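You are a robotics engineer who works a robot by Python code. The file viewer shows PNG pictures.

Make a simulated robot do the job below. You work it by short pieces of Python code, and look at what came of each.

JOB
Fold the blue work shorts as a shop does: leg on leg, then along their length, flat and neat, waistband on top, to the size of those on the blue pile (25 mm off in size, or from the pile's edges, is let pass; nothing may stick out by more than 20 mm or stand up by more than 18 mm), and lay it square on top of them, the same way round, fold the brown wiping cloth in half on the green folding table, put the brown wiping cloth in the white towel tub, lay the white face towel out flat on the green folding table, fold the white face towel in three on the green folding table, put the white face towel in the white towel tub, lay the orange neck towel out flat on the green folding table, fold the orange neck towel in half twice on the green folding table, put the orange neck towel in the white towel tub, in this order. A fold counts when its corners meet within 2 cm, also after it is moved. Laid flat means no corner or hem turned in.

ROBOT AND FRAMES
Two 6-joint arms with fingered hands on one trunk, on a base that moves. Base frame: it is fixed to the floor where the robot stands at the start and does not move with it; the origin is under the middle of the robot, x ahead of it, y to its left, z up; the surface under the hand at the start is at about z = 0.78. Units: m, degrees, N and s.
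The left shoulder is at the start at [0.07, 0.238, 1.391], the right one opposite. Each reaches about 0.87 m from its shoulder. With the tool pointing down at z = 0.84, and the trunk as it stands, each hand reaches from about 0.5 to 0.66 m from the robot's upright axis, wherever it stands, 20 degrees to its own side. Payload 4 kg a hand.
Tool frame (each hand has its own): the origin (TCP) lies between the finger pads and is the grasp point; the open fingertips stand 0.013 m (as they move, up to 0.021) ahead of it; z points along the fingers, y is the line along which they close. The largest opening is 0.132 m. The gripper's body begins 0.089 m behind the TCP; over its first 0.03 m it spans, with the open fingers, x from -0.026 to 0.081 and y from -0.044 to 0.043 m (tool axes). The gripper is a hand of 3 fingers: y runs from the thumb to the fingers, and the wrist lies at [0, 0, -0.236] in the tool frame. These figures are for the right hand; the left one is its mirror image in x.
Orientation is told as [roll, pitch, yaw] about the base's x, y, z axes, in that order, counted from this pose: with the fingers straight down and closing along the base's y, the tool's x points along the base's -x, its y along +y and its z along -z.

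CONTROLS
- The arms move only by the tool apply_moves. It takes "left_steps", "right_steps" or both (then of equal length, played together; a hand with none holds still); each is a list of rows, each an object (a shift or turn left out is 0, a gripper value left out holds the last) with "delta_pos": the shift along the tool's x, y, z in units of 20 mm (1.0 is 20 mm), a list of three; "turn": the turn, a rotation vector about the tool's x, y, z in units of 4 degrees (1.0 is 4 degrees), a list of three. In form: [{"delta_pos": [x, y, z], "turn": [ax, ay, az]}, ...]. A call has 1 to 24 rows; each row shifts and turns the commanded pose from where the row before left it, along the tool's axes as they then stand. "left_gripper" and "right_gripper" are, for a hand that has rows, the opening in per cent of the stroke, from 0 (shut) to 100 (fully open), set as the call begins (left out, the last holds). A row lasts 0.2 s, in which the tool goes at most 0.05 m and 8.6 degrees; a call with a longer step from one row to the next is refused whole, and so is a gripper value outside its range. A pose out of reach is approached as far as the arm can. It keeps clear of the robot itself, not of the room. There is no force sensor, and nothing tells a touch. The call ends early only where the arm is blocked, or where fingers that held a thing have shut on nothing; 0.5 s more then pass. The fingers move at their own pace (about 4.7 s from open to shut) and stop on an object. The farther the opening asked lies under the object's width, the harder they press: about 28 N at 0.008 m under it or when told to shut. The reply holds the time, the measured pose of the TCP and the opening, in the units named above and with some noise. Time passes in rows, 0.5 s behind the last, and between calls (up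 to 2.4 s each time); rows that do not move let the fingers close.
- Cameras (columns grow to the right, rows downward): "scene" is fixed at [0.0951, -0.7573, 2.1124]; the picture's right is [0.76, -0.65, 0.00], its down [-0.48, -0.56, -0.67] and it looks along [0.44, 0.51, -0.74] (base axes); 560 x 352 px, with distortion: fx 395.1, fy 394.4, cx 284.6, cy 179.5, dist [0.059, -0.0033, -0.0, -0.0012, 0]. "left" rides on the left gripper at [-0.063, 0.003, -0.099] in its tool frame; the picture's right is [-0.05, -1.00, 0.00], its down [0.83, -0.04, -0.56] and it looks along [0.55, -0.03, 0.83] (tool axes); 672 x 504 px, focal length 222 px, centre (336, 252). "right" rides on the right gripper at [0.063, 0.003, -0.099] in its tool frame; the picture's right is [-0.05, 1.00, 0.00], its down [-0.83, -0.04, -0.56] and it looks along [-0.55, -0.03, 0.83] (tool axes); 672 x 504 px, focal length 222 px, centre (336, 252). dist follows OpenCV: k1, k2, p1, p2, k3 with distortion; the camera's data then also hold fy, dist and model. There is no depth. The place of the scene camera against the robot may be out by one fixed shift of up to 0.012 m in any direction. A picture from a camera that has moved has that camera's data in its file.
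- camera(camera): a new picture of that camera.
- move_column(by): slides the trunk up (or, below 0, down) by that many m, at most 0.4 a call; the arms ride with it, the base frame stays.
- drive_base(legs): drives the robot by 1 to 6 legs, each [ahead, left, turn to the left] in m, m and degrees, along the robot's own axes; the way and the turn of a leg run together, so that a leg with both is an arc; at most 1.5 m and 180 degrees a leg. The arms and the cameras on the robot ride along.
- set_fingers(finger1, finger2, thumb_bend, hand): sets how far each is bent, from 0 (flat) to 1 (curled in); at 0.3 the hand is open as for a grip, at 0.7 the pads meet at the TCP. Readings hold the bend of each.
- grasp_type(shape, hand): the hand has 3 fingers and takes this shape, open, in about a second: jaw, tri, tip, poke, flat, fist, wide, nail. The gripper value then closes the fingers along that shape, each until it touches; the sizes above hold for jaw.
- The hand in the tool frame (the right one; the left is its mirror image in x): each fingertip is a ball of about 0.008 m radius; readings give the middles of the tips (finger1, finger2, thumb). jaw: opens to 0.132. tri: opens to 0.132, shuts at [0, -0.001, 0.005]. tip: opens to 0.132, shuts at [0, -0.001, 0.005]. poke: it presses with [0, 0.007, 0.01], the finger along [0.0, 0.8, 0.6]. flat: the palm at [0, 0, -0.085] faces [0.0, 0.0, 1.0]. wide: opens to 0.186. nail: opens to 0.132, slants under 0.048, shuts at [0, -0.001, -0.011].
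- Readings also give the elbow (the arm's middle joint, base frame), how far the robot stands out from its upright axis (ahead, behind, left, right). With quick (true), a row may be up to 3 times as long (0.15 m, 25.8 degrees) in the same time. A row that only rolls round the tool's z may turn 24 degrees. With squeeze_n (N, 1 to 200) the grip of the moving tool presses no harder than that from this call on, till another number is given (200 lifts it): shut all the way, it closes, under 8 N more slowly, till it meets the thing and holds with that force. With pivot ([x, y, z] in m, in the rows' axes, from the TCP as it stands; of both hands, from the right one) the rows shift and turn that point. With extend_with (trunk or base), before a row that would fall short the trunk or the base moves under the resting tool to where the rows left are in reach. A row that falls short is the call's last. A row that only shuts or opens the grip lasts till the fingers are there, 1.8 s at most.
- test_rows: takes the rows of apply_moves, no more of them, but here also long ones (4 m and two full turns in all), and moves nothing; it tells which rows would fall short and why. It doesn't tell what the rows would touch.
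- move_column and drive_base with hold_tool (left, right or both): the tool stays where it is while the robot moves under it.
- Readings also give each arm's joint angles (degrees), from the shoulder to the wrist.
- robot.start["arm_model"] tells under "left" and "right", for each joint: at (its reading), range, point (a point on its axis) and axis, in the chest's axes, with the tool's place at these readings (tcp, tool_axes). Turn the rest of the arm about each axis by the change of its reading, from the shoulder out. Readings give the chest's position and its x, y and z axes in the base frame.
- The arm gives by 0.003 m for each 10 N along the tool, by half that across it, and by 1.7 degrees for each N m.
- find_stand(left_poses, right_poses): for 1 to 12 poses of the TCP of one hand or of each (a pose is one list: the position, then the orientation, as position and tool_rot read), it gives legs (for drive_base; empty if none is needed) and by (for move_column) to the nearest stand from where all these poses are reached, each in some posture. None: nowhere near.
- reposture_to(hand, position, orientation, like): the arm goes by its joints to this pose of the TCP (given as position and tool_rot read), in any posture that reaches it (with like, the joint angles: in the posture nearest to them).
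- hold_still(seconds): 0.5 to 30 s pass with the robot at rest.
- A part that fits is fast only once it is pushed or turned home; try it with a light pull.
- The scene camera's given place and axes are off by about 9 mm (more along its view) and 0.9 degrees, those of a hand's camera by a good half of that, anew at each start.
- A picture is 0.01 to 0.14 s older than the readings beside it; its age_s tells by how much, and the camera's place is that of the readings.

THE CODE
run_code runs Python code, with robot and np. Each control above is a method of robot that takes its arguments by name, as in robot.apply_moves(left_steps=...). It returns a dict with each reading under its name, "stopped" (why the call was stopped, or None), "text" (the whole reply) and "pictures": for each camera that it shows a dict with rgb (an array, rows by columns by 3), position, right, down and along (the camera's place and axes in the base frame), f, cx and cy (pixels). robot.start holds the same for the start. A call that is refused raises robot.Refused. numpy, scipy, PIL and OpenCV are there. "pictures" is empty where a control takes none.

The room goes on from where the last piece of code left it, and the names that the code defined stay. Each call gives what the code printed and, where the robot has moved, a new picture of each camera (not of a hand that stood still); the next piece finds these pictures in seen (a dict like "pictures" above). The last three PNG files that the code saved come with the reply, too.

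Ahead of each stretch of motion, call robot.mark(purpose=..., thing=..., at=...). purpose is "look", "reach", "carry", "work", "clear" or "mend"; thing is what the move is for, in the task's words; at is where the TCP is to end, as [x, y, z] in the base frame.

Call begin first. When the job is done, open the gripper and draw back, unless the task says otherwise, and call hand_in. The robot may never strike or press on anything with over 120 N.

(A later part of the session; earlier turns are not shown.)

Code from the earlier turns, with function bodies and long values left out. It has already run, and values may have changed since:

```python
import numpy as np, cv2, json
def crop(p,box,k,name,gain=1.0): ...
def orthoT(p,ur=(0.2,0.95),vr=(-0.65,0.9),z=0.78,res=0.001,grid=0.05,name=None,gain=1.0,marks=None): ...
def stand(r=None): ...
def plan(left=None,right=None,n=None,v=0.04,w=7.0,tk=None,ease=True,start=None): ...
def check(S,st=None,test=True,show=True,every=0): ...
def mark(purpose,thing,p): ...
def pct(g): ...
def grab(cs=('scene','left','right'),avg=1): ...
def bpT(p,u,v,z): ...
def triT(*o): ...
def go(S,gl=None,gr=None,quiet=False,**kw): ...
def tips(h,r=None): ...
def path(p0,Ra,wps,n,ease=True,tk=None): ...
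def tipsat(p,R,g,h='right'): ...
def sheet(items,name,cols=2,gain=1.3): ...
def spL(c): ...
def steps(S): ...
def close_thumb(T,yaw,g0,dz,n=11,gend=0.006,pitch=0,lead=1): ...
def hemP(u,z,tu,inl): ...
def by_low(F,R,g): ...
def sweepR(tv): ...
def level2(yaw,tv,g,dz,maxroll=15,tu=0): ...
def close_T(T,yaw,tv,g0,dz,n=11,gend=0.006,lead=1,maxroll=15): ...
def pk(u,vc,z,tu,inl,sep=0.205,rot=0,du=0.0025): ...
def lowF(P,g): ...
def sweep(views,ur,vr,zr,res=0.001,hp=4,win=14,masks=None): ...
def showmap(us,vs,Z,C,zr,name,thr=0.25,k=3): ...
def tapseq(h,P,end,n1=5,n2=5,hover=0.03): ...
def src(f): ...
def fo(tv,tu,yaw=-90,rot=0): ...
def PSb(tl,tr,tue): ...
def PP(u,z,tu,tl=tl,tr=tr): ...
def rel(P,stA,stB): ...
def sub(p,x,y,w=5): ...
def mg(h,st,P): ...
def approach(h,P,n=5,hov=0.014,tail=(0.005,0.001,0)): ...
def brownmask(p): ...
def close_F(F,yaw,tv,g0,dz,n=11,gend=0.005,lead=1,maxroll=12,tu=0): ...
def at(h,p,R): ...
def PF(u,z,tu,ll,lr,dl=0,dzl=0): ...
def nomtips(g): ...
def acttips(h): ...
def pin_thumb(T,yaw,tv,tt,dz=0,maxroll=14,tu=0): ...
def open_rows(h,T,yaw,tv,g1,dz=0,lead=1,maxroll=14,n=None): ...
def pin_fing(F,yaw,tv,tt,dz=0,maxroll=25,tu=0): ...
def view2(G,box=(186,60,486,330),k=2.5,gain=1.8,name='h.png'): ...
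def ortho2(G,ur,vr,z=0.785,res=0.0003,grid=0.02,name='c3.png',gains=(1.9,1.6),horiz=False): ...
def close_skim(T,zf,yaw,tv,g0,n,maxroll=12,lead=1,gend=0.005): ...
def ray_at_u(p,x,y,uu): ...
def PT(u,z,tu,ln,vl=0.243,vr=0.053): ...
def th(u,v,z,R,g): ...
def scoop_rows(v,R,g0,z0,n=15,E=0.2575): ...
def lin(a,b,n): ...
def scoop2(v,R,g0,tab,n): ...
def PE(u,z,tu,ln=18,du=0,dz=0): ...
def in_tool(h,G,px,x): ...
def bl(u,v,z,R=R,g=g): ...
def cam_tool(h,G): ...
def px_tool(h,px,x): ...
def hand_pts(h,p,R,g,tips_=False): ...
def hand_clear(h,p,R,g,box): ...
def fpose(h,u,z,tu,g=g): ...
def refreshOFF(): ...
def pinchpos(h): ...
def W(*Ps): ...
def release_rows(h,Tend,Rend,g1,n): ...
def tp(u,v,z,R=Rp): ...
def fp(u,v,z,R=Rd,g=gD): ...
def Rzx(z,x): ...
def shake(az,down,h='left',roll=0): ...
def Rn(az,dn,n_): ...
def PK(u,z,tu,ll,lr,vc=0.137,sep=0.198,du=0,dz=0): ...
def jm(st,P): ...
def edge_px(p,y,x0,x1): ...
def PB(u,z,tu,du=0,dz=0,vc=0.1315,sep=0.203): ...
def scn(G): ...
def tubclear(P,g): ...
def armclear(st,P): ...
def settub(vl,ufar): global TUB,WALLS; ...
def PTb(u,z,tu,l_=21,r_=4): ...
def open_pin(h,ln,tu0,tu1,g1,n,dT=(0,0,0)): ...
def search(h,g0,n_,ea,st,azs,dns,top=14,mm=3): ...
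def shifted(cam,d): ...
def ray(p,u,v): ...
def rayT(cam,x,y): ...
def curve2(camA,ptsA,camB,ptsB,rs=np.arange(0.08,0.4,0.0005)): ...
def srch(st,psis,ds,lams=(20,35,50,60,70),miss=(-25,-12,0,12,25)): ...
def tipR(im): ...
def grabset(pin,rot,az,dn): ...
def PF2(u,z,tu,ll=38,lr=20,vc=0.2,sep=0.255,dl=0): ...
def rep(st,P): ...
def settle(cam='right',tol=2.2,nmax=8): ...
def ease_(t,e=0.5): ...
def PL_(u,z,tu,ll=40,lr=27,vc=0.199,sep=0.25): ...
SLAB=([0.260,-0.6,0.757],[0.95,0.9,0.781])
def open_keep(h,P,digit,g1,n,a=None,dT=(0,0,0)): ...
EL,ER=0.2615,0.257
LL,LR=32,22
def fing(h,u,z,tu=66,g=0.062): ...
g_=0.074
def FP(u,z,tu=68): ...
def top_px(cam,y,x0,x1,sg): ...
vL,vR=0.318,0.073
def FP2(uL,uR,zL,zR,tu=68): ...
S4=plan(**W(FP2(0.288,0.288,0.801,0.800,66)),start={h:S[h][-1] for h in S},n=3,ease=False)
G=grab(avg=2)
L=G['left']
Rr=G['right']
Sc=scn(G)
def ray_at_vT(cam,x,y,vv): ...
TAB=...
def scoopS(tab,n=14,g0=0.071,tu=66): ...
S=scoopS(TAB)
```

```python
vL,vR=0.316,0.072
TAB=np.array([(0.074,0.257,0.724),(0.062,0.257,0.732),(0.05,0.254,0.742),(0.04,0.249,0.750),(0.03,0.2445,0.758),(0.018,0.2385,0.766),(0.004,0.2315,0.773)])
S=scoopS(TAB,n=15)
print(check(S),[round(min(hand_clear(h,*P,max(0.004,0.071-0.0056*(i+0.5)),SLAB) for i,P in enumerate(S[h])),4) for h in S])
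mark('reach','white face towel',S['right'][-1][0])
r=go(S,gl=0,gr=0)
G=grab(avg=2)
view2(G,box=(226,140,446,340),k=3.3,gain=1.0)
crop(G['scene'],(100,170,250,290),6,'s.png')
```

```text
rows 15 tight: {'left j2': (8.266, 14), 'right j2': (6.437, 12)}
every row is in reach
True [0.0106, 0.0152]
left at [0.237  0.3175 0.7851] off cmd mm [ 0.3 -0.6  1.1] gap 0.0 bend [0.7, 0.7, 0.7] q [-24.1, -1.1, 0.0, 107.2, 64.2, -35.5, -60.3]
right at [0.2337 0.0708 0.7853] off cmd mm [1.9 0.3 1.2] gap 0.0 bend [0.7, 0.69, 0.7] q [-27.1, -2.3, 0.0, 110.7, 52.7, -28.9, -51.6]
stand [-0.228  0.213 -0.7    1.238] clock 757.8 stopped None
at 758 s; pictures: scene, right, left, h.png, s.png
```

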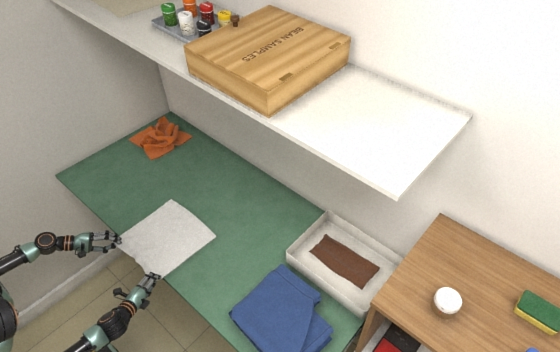

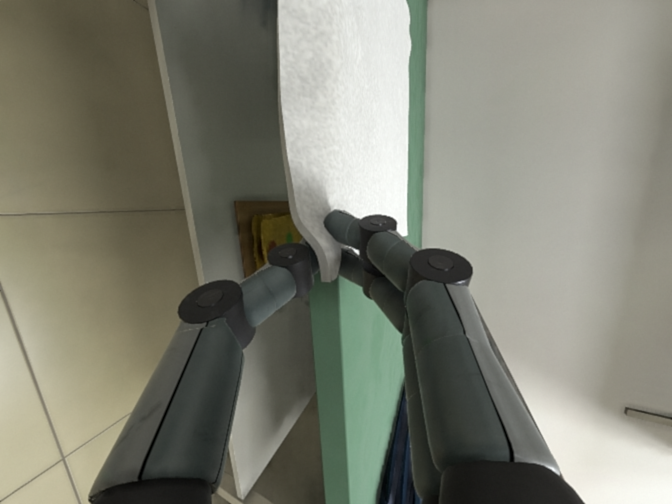

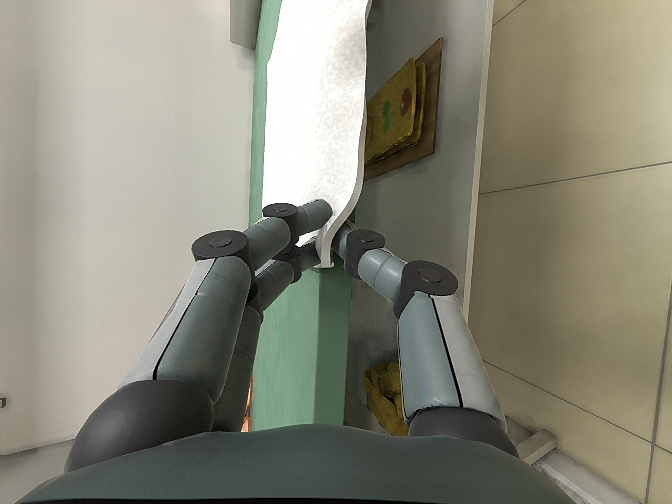

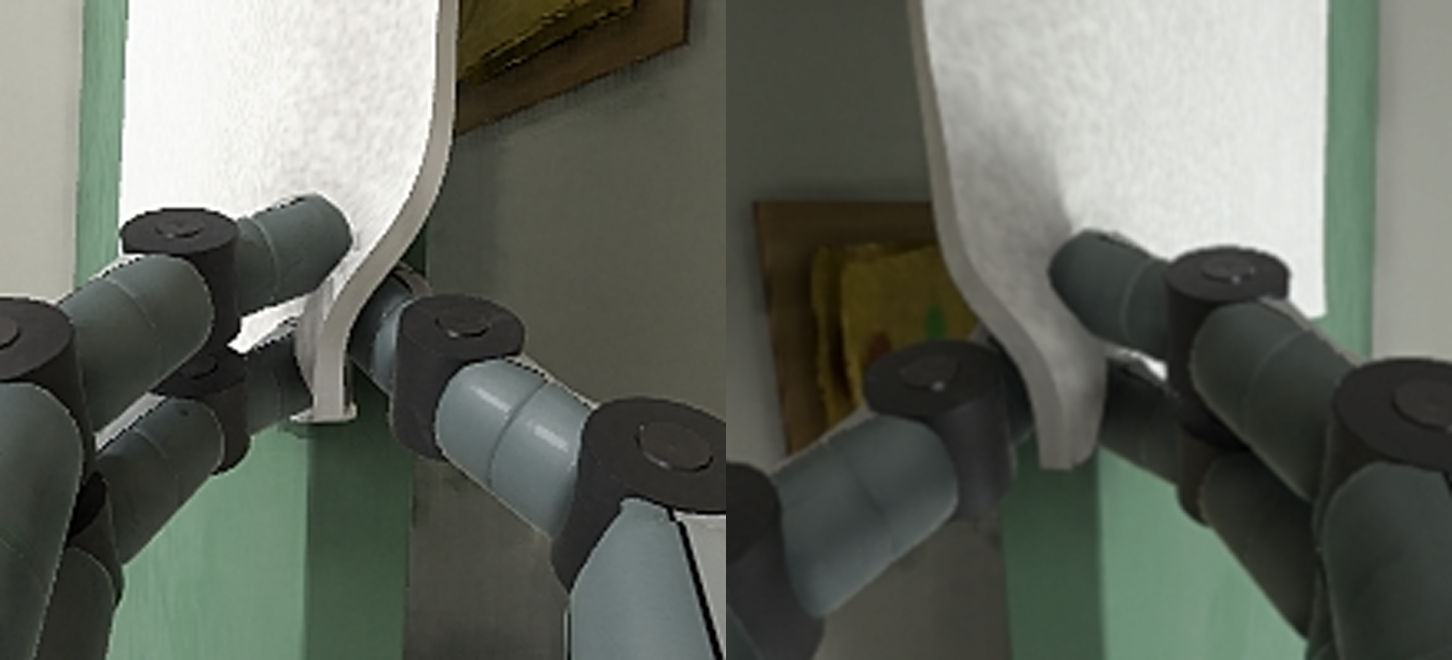

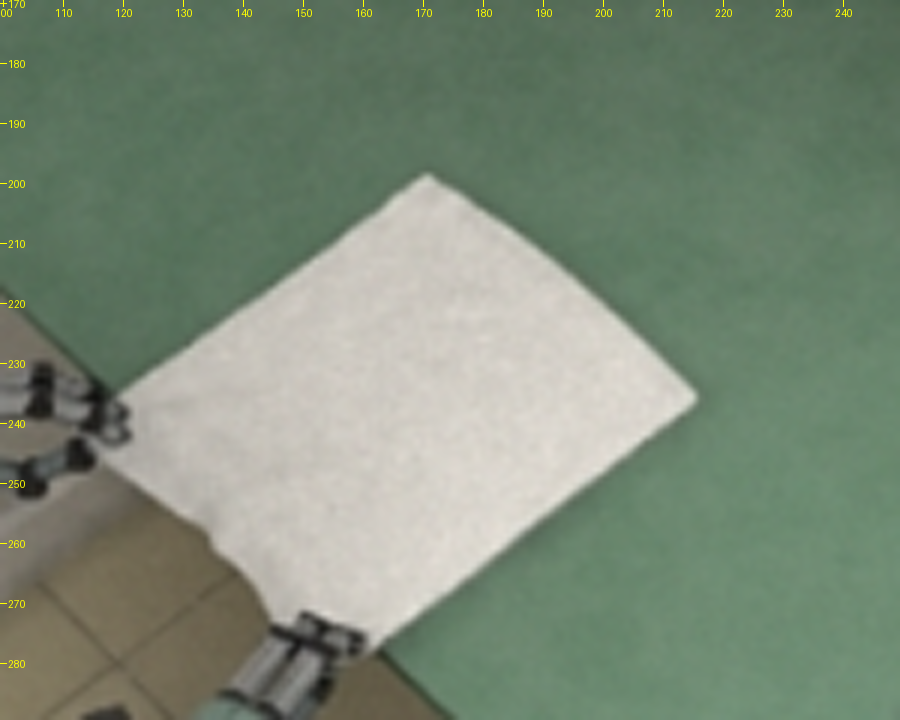

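```python
refreshOFF(); pl_,pr_=pinchpos('left'),pinchpos('right'); print(pl_,pr_)
vLp,vRp=pl_[1],pr_[1]
def PQ(du,z,tu,dL=0,dR=0,ll=None,lr=None,vl=None,vr=None):
    return {'left':at('left',[EL+du+dL,vLp if vl is None else vl,z],fo(-(LL if ll is None else ll),tu)),'right':at('right',[ER+du+dR,vRp if vr is None else vr,z],fo(LR if lr is None else lr,tu))}
for a in[(-0.06,0.795,62),(-0.095,0.825,52),(-0.06,0.868,35),(-0.015,0.88,15),(0.02,0.855,0),(0.028,0.801,-5),(0.028,0.801,5)]:
    print(a,rep(stand(),PQ(*a)))
```

```text
[0.241  0.3146 0.7829] [0.2394 0.0726 0.7849]
(-0.06, 0.795, 62) l:[-30, -1, 116, 57, -39, -51] m7 r:[-34, -3, 119, 45, -33, -44] m5
(-0.095, 0.825, 52) l:[-34, -2, 129, 42, -51, -30] m7 r:[-38, -5, 132, 30, -49, -27] m4
(-0.06, 0.868, 35) l:[-15, -1, 132, 31, -83, -5] m7 r:[-17, -6, 135, 19, -86, -7] m3
(-0.015, 0.88, 15) l:[8, 0, 117, 33, -106, 11] m8 r:[8, -4, 119, 20, -112, 6] m2
(0.02, 0.855, 0) l:[21, 0, 95, 35, -111, 15] m3 r:[22, -3, 97, 22, -117, 11] m-2
(0.028, 0.801, -5) l:[22, 0, 82, 34, -106, 11] m8 r:[23, -2, 84, 21, -111, 8] m3
(0.028, 0.801, 5) l:[16, 0, 91, 32, -100, 7] m9 r:[16, -3, 94, 20, -105, 5] m7
at 758 s; pictures: none, as the robot has not moved
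```

```python
LR=26
S=plan(**W(PQ(-0.055,0.797,62),PQ(-0.092,0.825,52,dR=-0.002)),n=10); print(check(S))
mark('work','white face towel',PQ(0.028,0.801,0)['right'][0])
r=go(S)
G=grab(avg=2); Sc=scn(G)
sheet([G['left']['rgb'],G['right']['rgb']],'h.png',gain=1.0)
crop(G['scene'],(80,190,230,310),6,'s.png')
```

```text
rows 10 tight: {'left j2': (7.47, 9), 'right j2': (6.746, 0), 'left chest': (0.038, 9), 'right chest': (0.048, 9)}
every row is in reach
True
left at [0.1659 0.3172 0.8276] off cmd mm [-0.2 -0.4 -0.6] gap 0.0 bend [0.7, 0.71, 0.7] q [-34.6, -2.5, 0.0, 128.7, 41.6, -51.2, -31.4]
right at [0.1581 0.071  0.8269] off cmd mm [0.4 0.6 0.2] gap 0.0 bend [0.71, 0.7, 0.7] q [-37.0, 2.0, 0.0, 131.4, 36.6, -48.0, -24.4]
stand [-0.228  0.213 -0.6    1.238] clock 760.3 stopped None
at 760 s; pictures: scene, right, left, h.png, s.png
```

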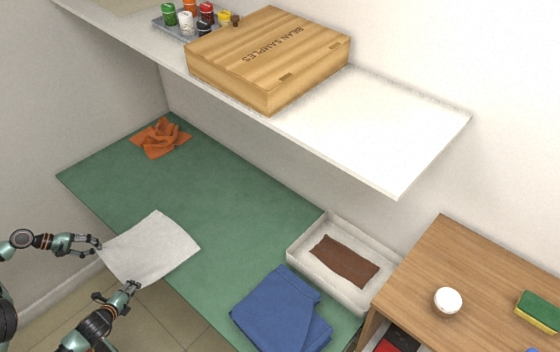

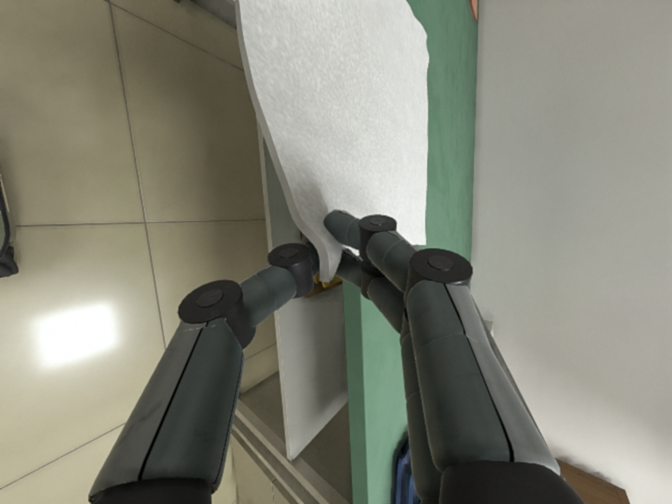

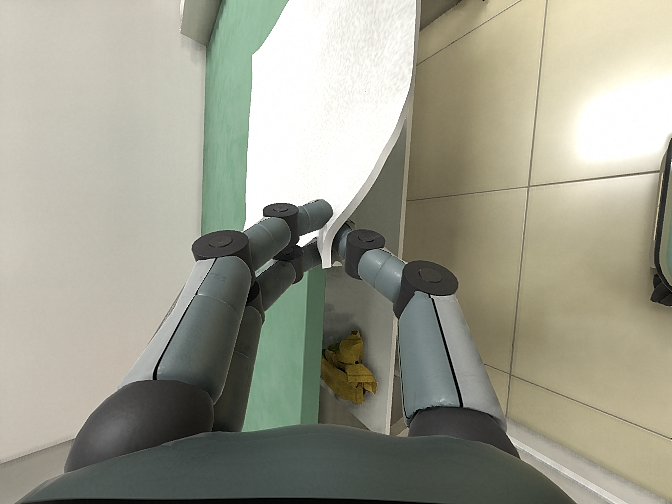

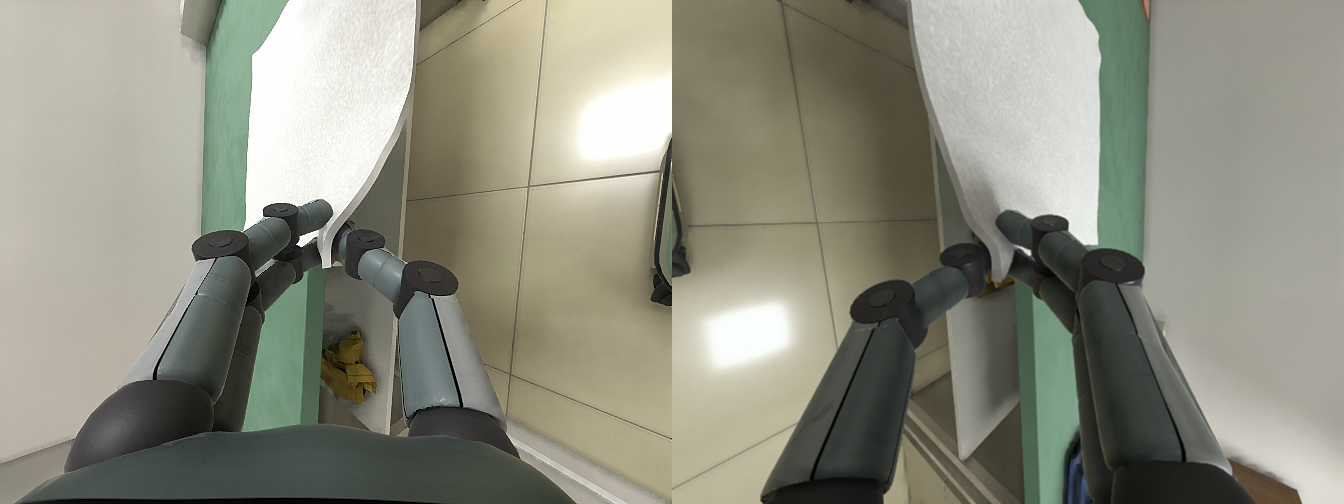

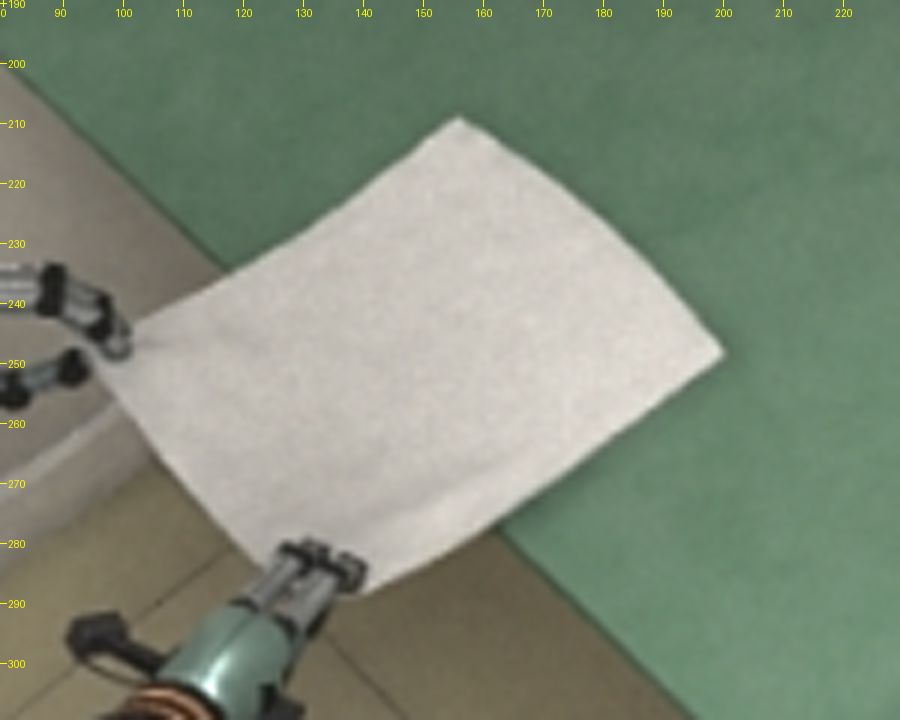

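```python
def edgeS(v_): return np.interp(v_,[-0.028,0.1264,0.2607,0.4719],[0.2491,0.2537,0.2575,0.2605])
def rS(Sc,x,y,z=0.785):
    X=bpT(Sc,x,y,z); return (round(float(X[0]-edgeS(X[1])),4),round(float(X[1]),4))
print('edge check',[rS(Sc,x,y,0.781) for x,y in[(80,199),(118,234.8),(162,277),(196,310)]])
print('far',[rS(Sc,x,y) for x,y in[(155.8,208.7),(168,216.5),(180,226),(191,237),(200.5,248)]])
print('sides at edge',rS(Sc,118,234.6),rS(Sc,162.3,277))
def wmask(G,Sc,ur=(0.15,0.62),vr=(-0.03,0.42),z=0.785,name='o.png'):
    orthoT(Sc,ur,vr,z,0.0005,0.05,name,1.0)
wmask(G,Sc)
```

```text
edge check [(-0.0004, 0.6251), (-0.0026, 0.3388), (-0.0, 0.0505), (-0.0008, -0.1443)]
far [(0.1765, 0.3306), (0.1846, 0.2576), (0.1875, 0.1807), (0.1832, 0.1042), (0.1752, 0.0354)]
sides at edge (-0.0028, 0.3363) (-0.0, 0.0472)
at 760 s; pictures: o.png
```

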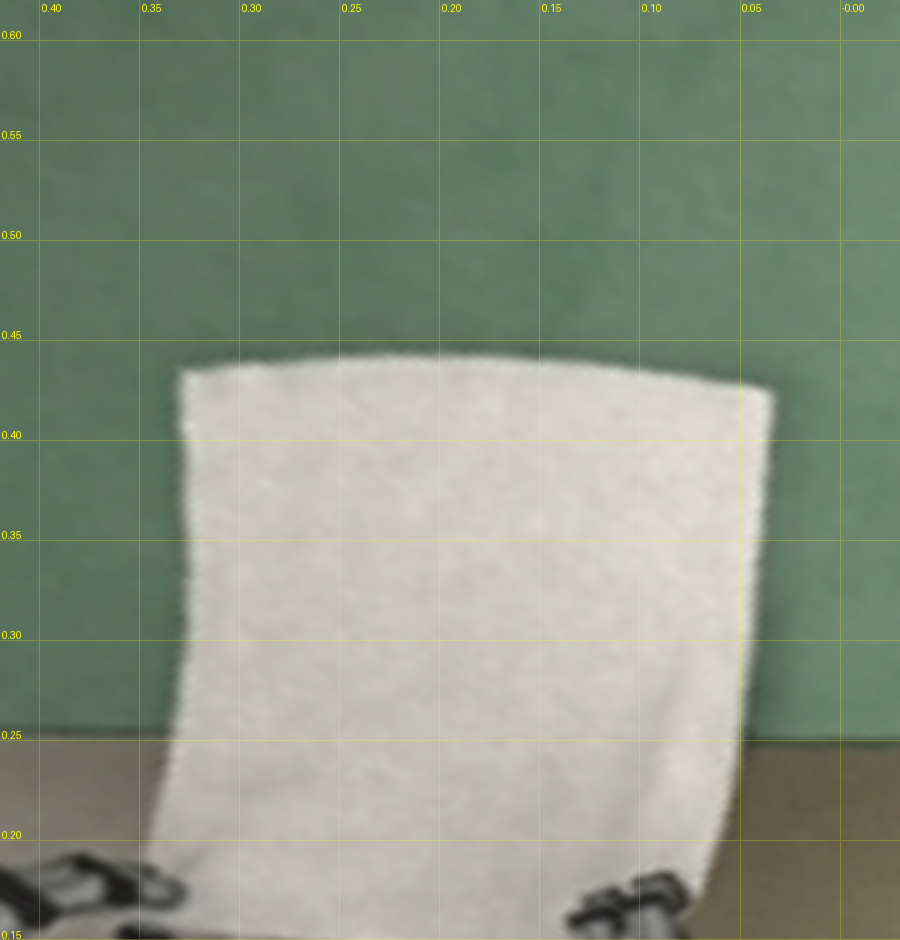

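```python
vLp-=0.003; vRp-=0.005
Ps=[PQ(-0.1025,0.828,50,dR=-0.001),PQ(-0.085,0.848,43),PQ(-0.055,0.868,34),PQ(-0.015,0.874,23),PQ(0.015,0.858,13),PQ(0.03,0.83,6,dR=-0.003)]
S1=plan(**W(Ps[0]),n=3)
S=plan(**W(*Ps[1:]),start=Ps[0],n=15)
S={h:S1[h]+[S1[h][-1]]+S[h] for h in S}
print(check(S))
r=go(S)
G=grab(avg=2); Sc=scn(G)
sheet([G['left']['rgb'],G['right']['rgb']],'h.png',gain=1.0)
crop(G['scene'],(80,190,230,310),6,'s.png'); wmask(G,Sc)
```

```text
rows 19 tight: {'left j2': (5.849, 6), 'left chest': (0.025, 6), 'right j2': (11.0, 18), 'right chest': (0.049, 0), 'right j3': (8.6, 7), 'left j3': (11.064, 7), 'right j5': (7.94, 17), 'left j5': (11.268, 16)}
every row is in reach
True
left at [0.2916 0.3134 0.8347] off cmd mm [ 0.2 -1.1  0.1] gap 0.0 bend [0.71, 0.71, 0.7] q [16.3, -1.3, 0.0, 96.8, 31.8, -104.0, 9.7]
right at [0.2829 0.0659 0.8346] off cmd mm [ 1.4  0.5 -0.4] gap 0.0 bend [0.71, 0.7, 0.7] q [16.0, 1.5, 0.0, 99.5, 28.9, -107.2, 8.6]
stand [-0.225  0.213 -0.6    1.238] clock 765.3 stopped None
at 765 s; pictures: scene, right, left, h.png, s.png, o.png
```

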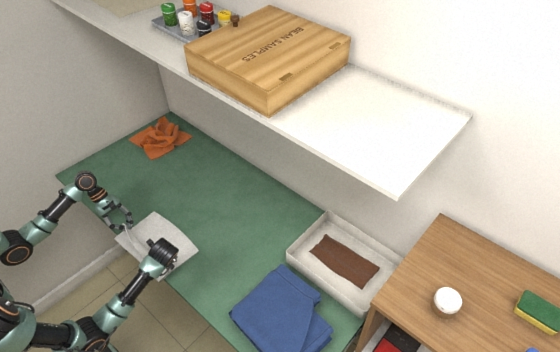

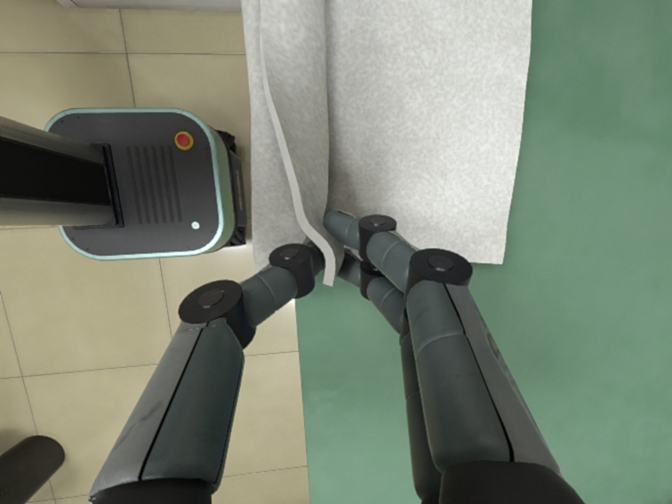

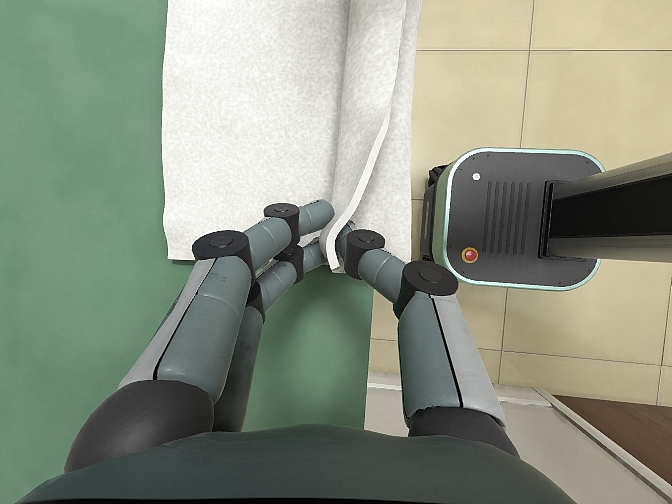

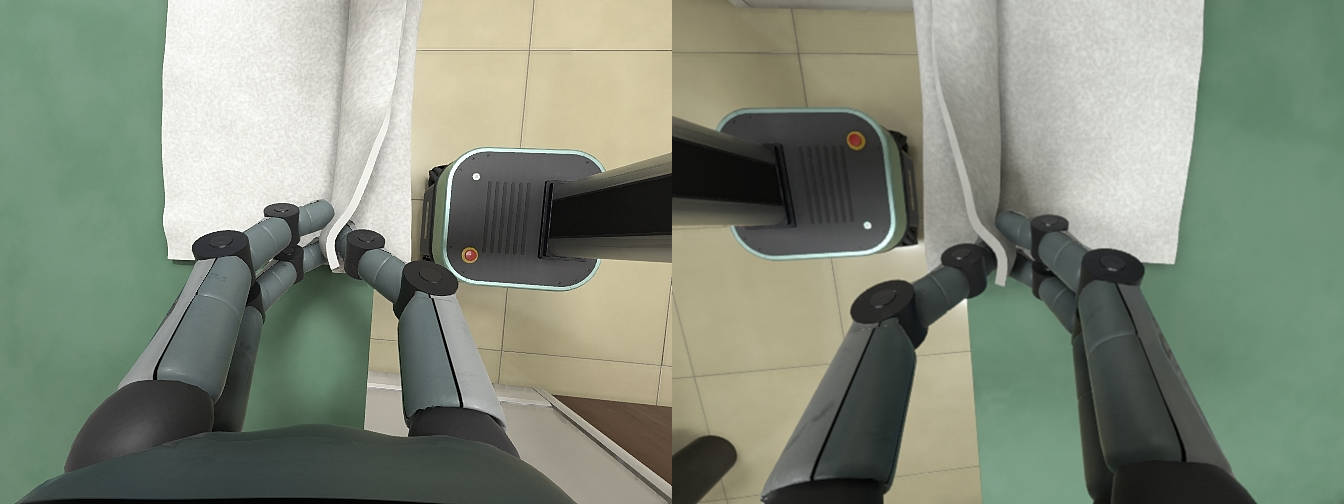

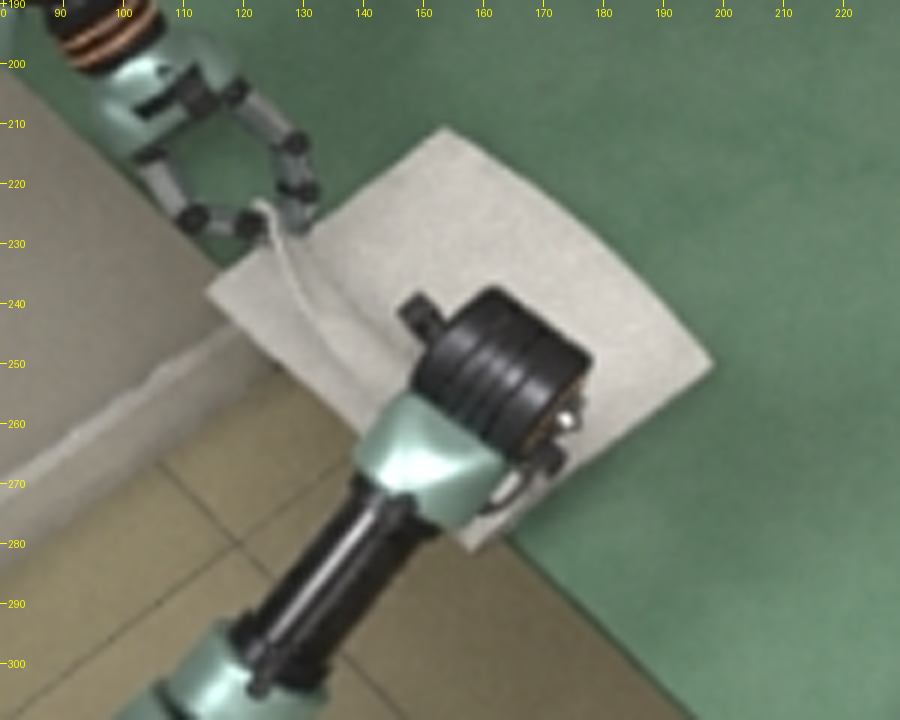

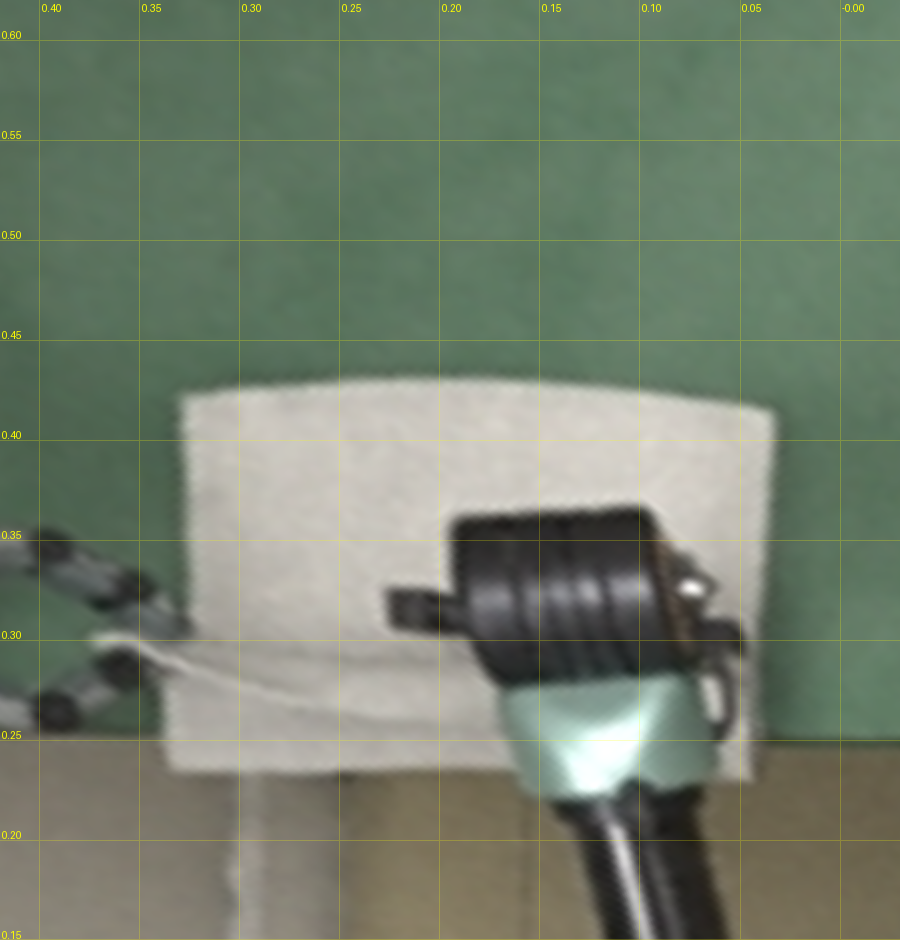

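```python
G11=G; L=G['left']; Rr=G['right']
print('L far corner',bpT(L,168,259.5,0.785).round(4),'edge',[bpT(L,edge_px(L,y,355,385),y,0.779).round(4).tolist() for y in(310,350)])
print('R far corner',bpT(Rr,502.5,264,0.785).round(4),'edge',[bpT(Rr,edge_px(Rr,y,285,320),y,0.779).round(4).tolist() for y in(330,400)])
print('L fold',[bpT(L,x,y,0.785).round(4).tolist() for x,y in[(411,250),(412,150),(418,20)]])
print('R fold',[bpT(Rr,x,y,0.785).round(4).tolist() for x,y in[(254,265),(250,150),(243,10)]])
print('scene far',rS(Sc,153.4,210.3),rS(Sc,198.6,250),'fold',rS(Sc,113.5,238),rS(Sc,157.7,281.3))
print('L side',bpT(L,305,270,0.785).round(4),'R side',bpT(Rr,350,266,0.785).round(4))
print('corners in tool',in_tool('left',G,(336,267),0.012),in_tool('right',G,(328,285),-0.012), pinchpos('left'),pinchpos('right'))
crop(L,(260,170,430,320),5.5,'l.png',gain=1.0); crop(Rr,(240,170,410,320),5.5,'r.png',gain=1.1)
```

```text
L far corner [0.4278 0.3358 0.785 ] edge [[0.2621, 0.367, 0.779], [0.2625, 0.399, 0.779]]
R far corner [0.4203 0.0402 0.785 ] edge [[0.2543, -0.0019, 0.779], [0.2537, -0.0636, 0.779]]
L fold [[0.2363, 0.3182, 0.785], [0.24, 0.245, 0.785], [0.2414, 0.1528, 0.785]]
R fold [[0.2288, 0.0536, 0.785], [0.2345, 0.1326, 0.785], [0.2393, 0.2159, 0.785]]
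scene far (0.1646, 0.3312) (0.1643, 0.0341) fold (-0.0236, 0.3356) (-0.0216, 0.0458)
L side [0.3154 0.3378 0.785 ] R side [0.2986 0.0477 0.785 ]
corners in tool [ 0.012  -0.0033 -0.0099] [-0.012  -0.0025 -0.0115] [0.2917 0.3105 0.8301] [0.2854 0.0681 0.8296]
at 765 s; pictures: l.png, r.png
```

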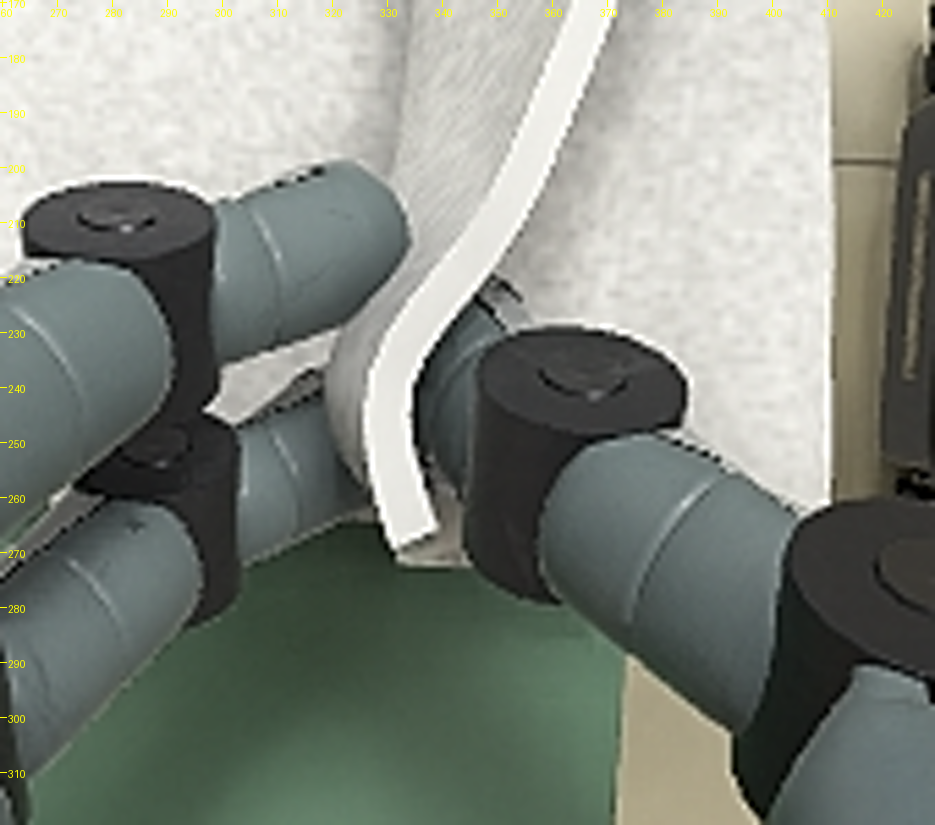

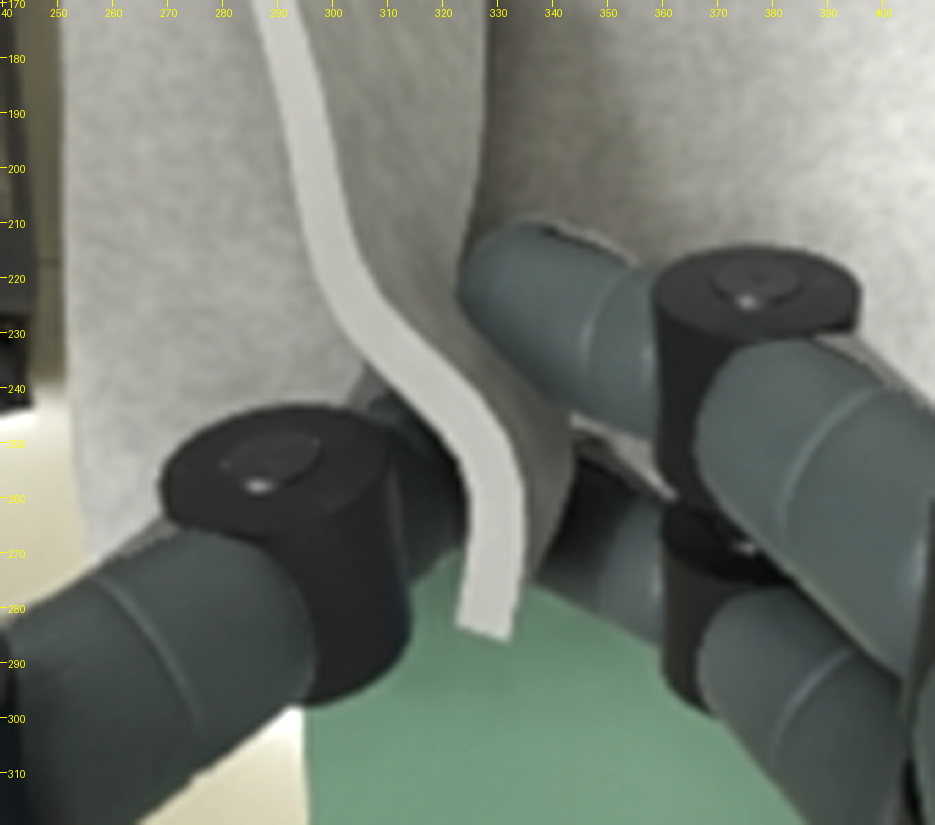

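```python
vLp,vRp=0.3165,0.066
Pe=PQ(0.038,0.802,-3,dR=-0.005); S=plan(**W(PQ(0.039,0.814,2,dR=-0.005),Pe),n=6); print(check(S),[tipsat(*Pe[h],0.0)[:,2].round(4) for h in Pe])
r=go(S)
G=grab(avg=2); Sc=scn(G)
sheet([G['left']['rgb'],G['right']['rgb']],'h.png',gain=1.0)
crop(G['scene'],(80,190,230,310),6,'s.png')
```

```text
rows 6 tight: {'left j2': (9.152, 0), 'left j5': (10.271, 5), 'right j2': (11.067, 0), 'right j5': (6.358, 5)}
every row is in reach
True [array([0.7956, 0.8083, 0.8036]), array([0.8077, 0.7971, 0.8041])]
left at [0.3002 0.3188 0.8075] off cmd mm [ 0.  -0.6  0.9] gap 0.0 bend [0.71, 0.71, 0.7] q [22.3, -0.1, 0.0, 83.3, 33.3, -105.3, 10.6]
right at [0.2901 0.0648 0.8077] off cmd mm [1.8 1.  0.4] gap 0.0 bend [0.71, 0.7, 0.7] q [21.9, 1.4, 0.0, 86.1, 29.0, -109.0, 9.1]
stand [-0.225  0.213 -0.6    1.238] clock 767.0 stopped None
at 767 s; pictures: scene, right, left, h.png, s.png
```

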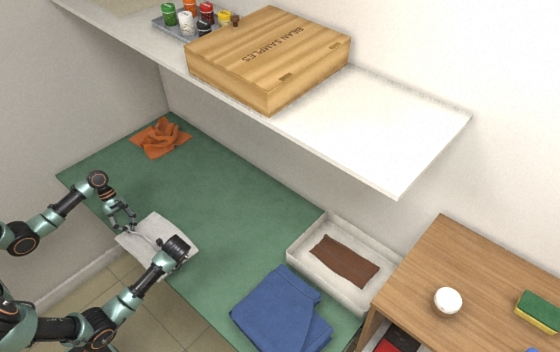

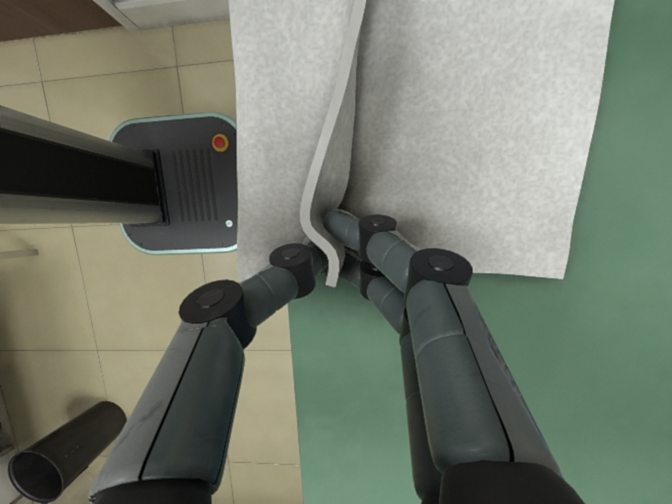

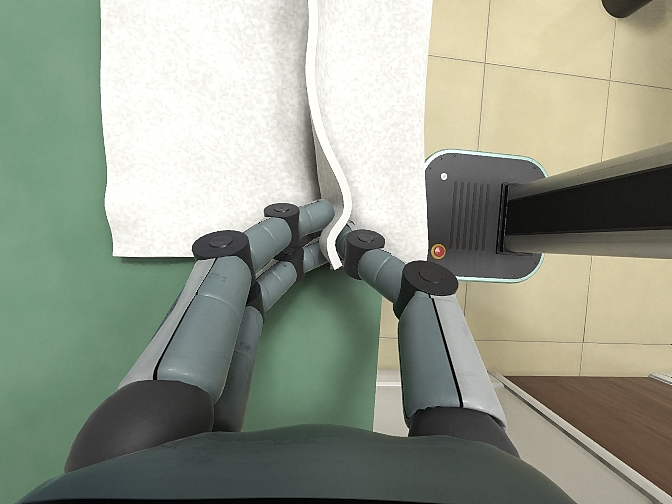

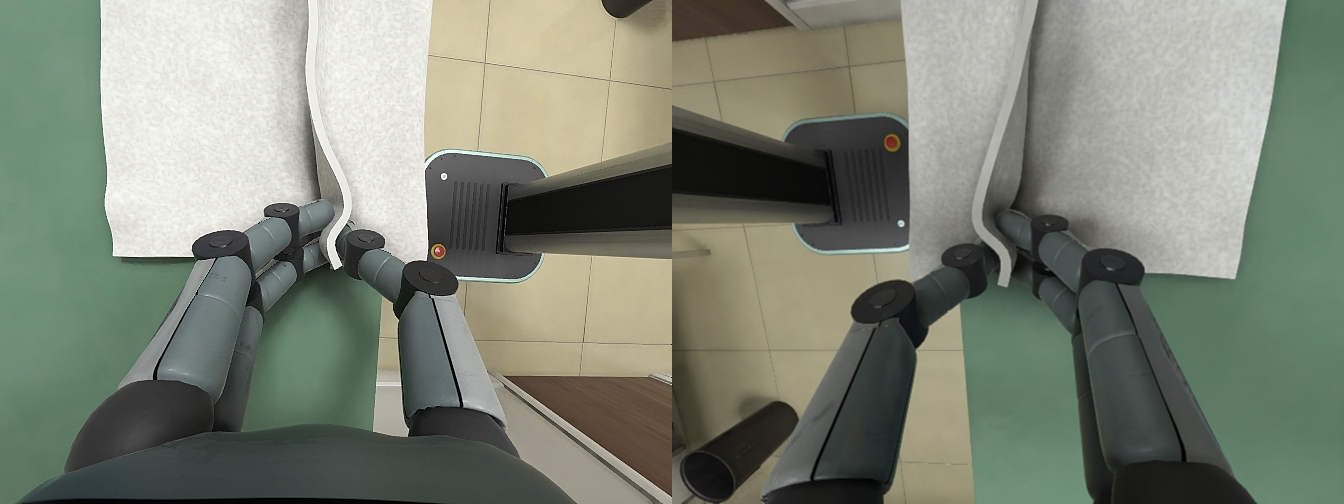

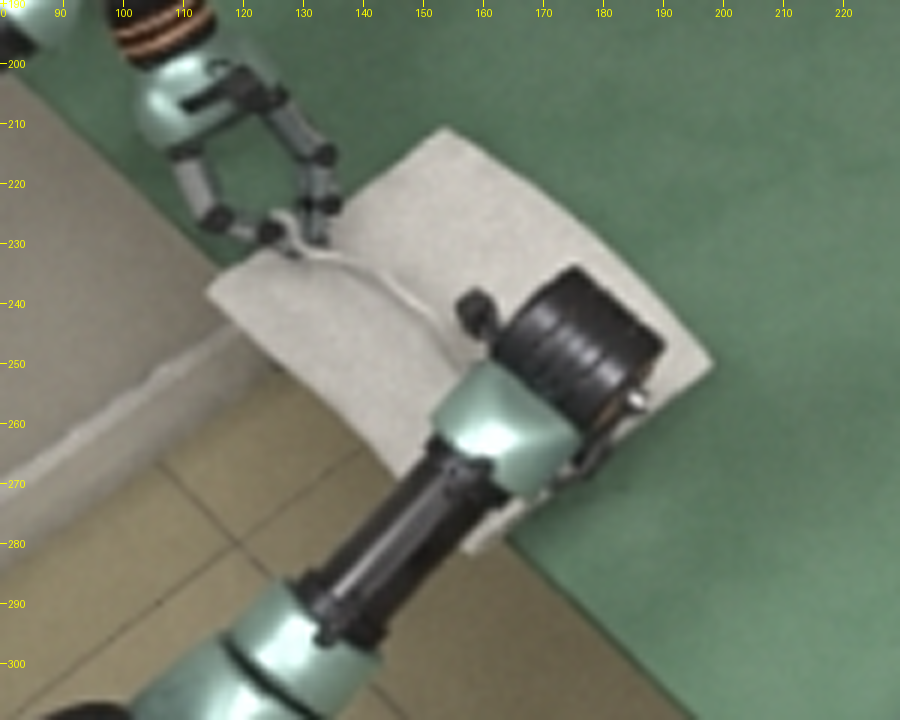

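```python
S={'left':open_pin('left',-LL,-3,14,0.05,10),'right':open_pin('right',LR,-3,14,0.05,10)}
for h in S:
    p,R=S[h][-1]; ln=-LL if h=='left' else LR
    S[h]+=path(p,R,[(p+[-0.004,0,0.02],fo(ln,17)),(p+[-0.03,0,0.035],fo(ln,24))],5)
print(check(S),[tipsat(*S[h][i],min(0.05,0.0056*i))[:,2].min().round(4) for h in S for i in(0,3,6,9)])
mark('clear','white face towel',S['right'][-1][0])
r=go(S,gl=pct(0.062),gr=pct(0.062))
G=grab(avg=2); Sc=scn(G)
sheet([G['left']['rgb'],G['right']['rgb']],'h.png',gain=1.0)
crop(G['scene'],(80,190,230,310),6,'s.png')
```

```text
rows 15 tight: {'left j2': (9.424, 14), 'left j5': (10.279, 0), 'right j2': (10.995, 4), 'right j5': (6.367, 0)}
every row is in reach
True [np.float64(0.7956), np.float64(0.7971), np.float64(0.8023), np.float64(0.8025), np.float64(0.7971), np.float64(0.7988), np.float64(0.8034), np.float64(0.8034)]
left at [0.2961 0.3176 0.8492] off cmd mm [ 0.4 -0.8  0.4] gap 0.0618 bend [0.51, 0.51, 0.51] q [6.8, -0.8, 0.0, 108.9, 31.0, -91.0, 1.1]
right at [0.2874 0.0648 0.8499] off cmd mm [2.  0.7 0. ] gap 0.0624 bend [0.51, 0.51, 0.51] q [6.2, 2.5, 0.0, 111.8, 28.8, -93.4, 2.4]
stand [-0.226  0.213 -0.6    1.238] clock 771.1 stopped None
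at 771 s; pictures: scene, right, left, h.png, s.png
```

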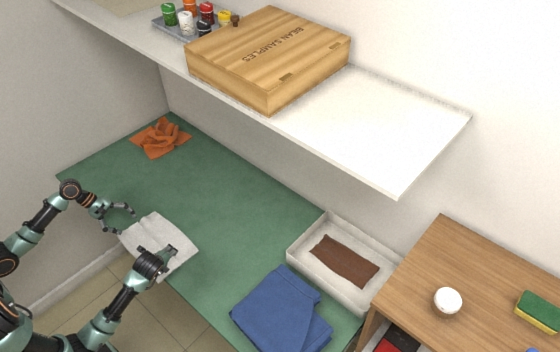

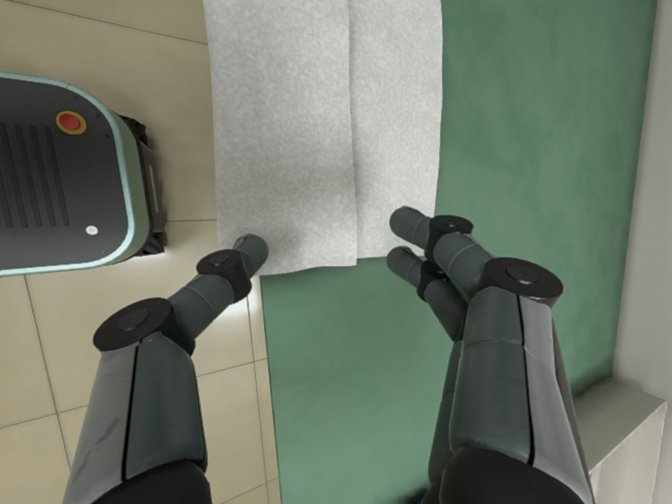

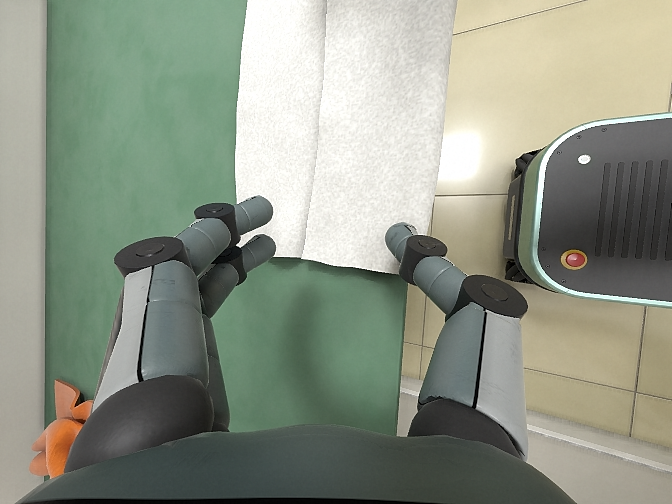

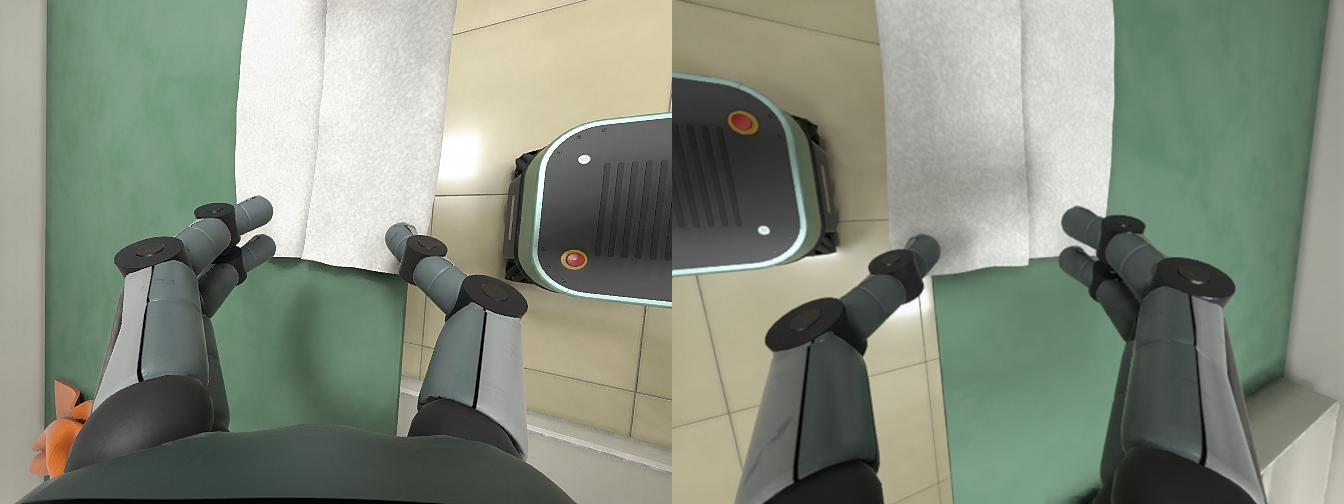

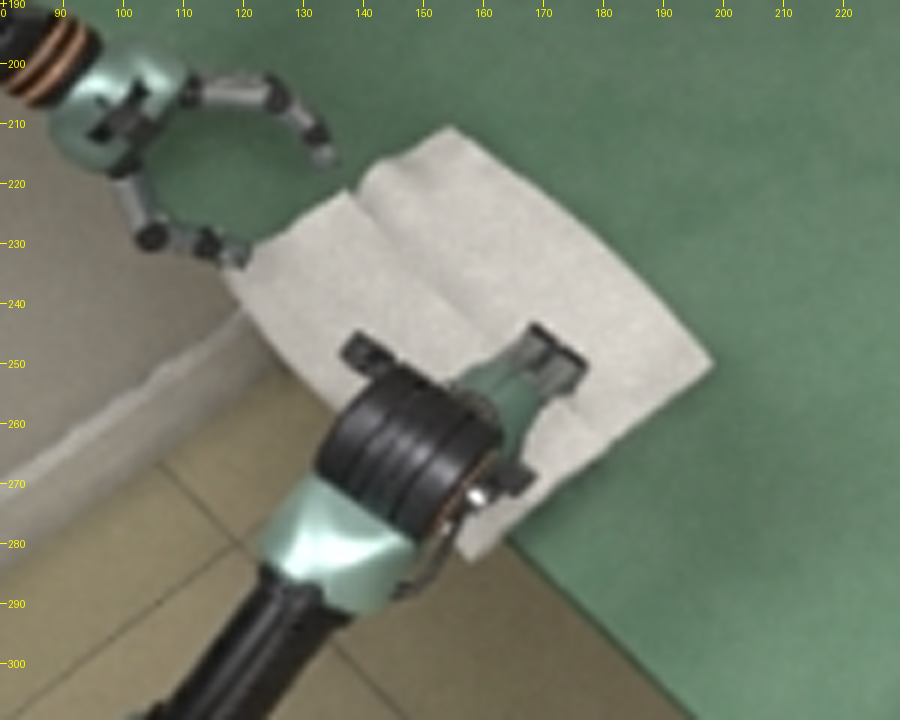

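```python
G12=G; L=G['left']; Rr=G['right']
pr=lambda cam,pts,z:[bpT(cam,x,y,z)[:2].round(3).tolist() for x,y in pts]
print('L hem',pr(L,[(302,258),(311,190),(319,120),(326,10)],0.79))
print('L fold',pr(L,[(432,230),(436,190),(443,120),(455,10)],0.788))
print('L far',pr(L,[(236,195),(236,120),(246,10)],0.785))
print('R hem',pr(Rr,[(356.5,265),(355,190),(351,100),(349,10)],0.79))
print('R fold',pr(Rr,[(218,245),(216,190),(211,100),(204,10)],0.788))
print('R far',pr(Rr,[(435,210),(441,120),(442,10)],0.785))
print('scene hem',[rS(Sc,x,y,0.789) for x,y in[(137.5,221),(146,231),(157,241.5),(178,260)]])
print('scene fold',[rS(Sc,x,y,0.787) for x,y in[(116.5,235),(121,243),(127,250),(135,258),(157.5,283)]])
print('scene far',[rS(Sc,x,y) for x,y in[(154.3,210.2),(180,229),(198.6,250)]])
crop(L,(220,140,460,300),4.5,'l.png',gain=0.9); crop(Rr,(200,140,460,300),4.2,'r.png',gain=1.1); wmask(G,Sc)
```

```text
L hem [[0.349, 0.335], [0.343, 0.276], [0.338, 0.218], [0.336, 0.13]]
L fold [[0.246, 0.308], [0.245, 0.28], [0.243, 0.232], [0.24, 0.161]]
L far [[0.433, 0.276], [0.436, 0.199], [0.428, 0.094]]
R hem [[0.332, 0.043], [0.334, 0.105], [0.334, 0.173], [0.335, 0.234]]
R fold [[0.23, 0.069], [0.233, 0.105], [0.236, 0.16], [0.239, 0.211]]
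R far [[0.424, 0.086], [0.432, 0.171], [0.432, 0.264]]
scene hem [(0.0866, 0.3312), (0.0795, 0.2628), (0.0788, 0.1875), (0.082, 0.0575)]
scene fold [(-0.0081, 0.3375), (-0.0181, 0.2909), (-0.0211, 0.2453), (-0.021, 0.1913), (-0.0265, 0.0396)]
scene far [(0.1674, 0.3287), (0.1781, 0.1689), (0.1643, 0.0341)]
at 771 s; pictures: l.png, r.png, o.png
```

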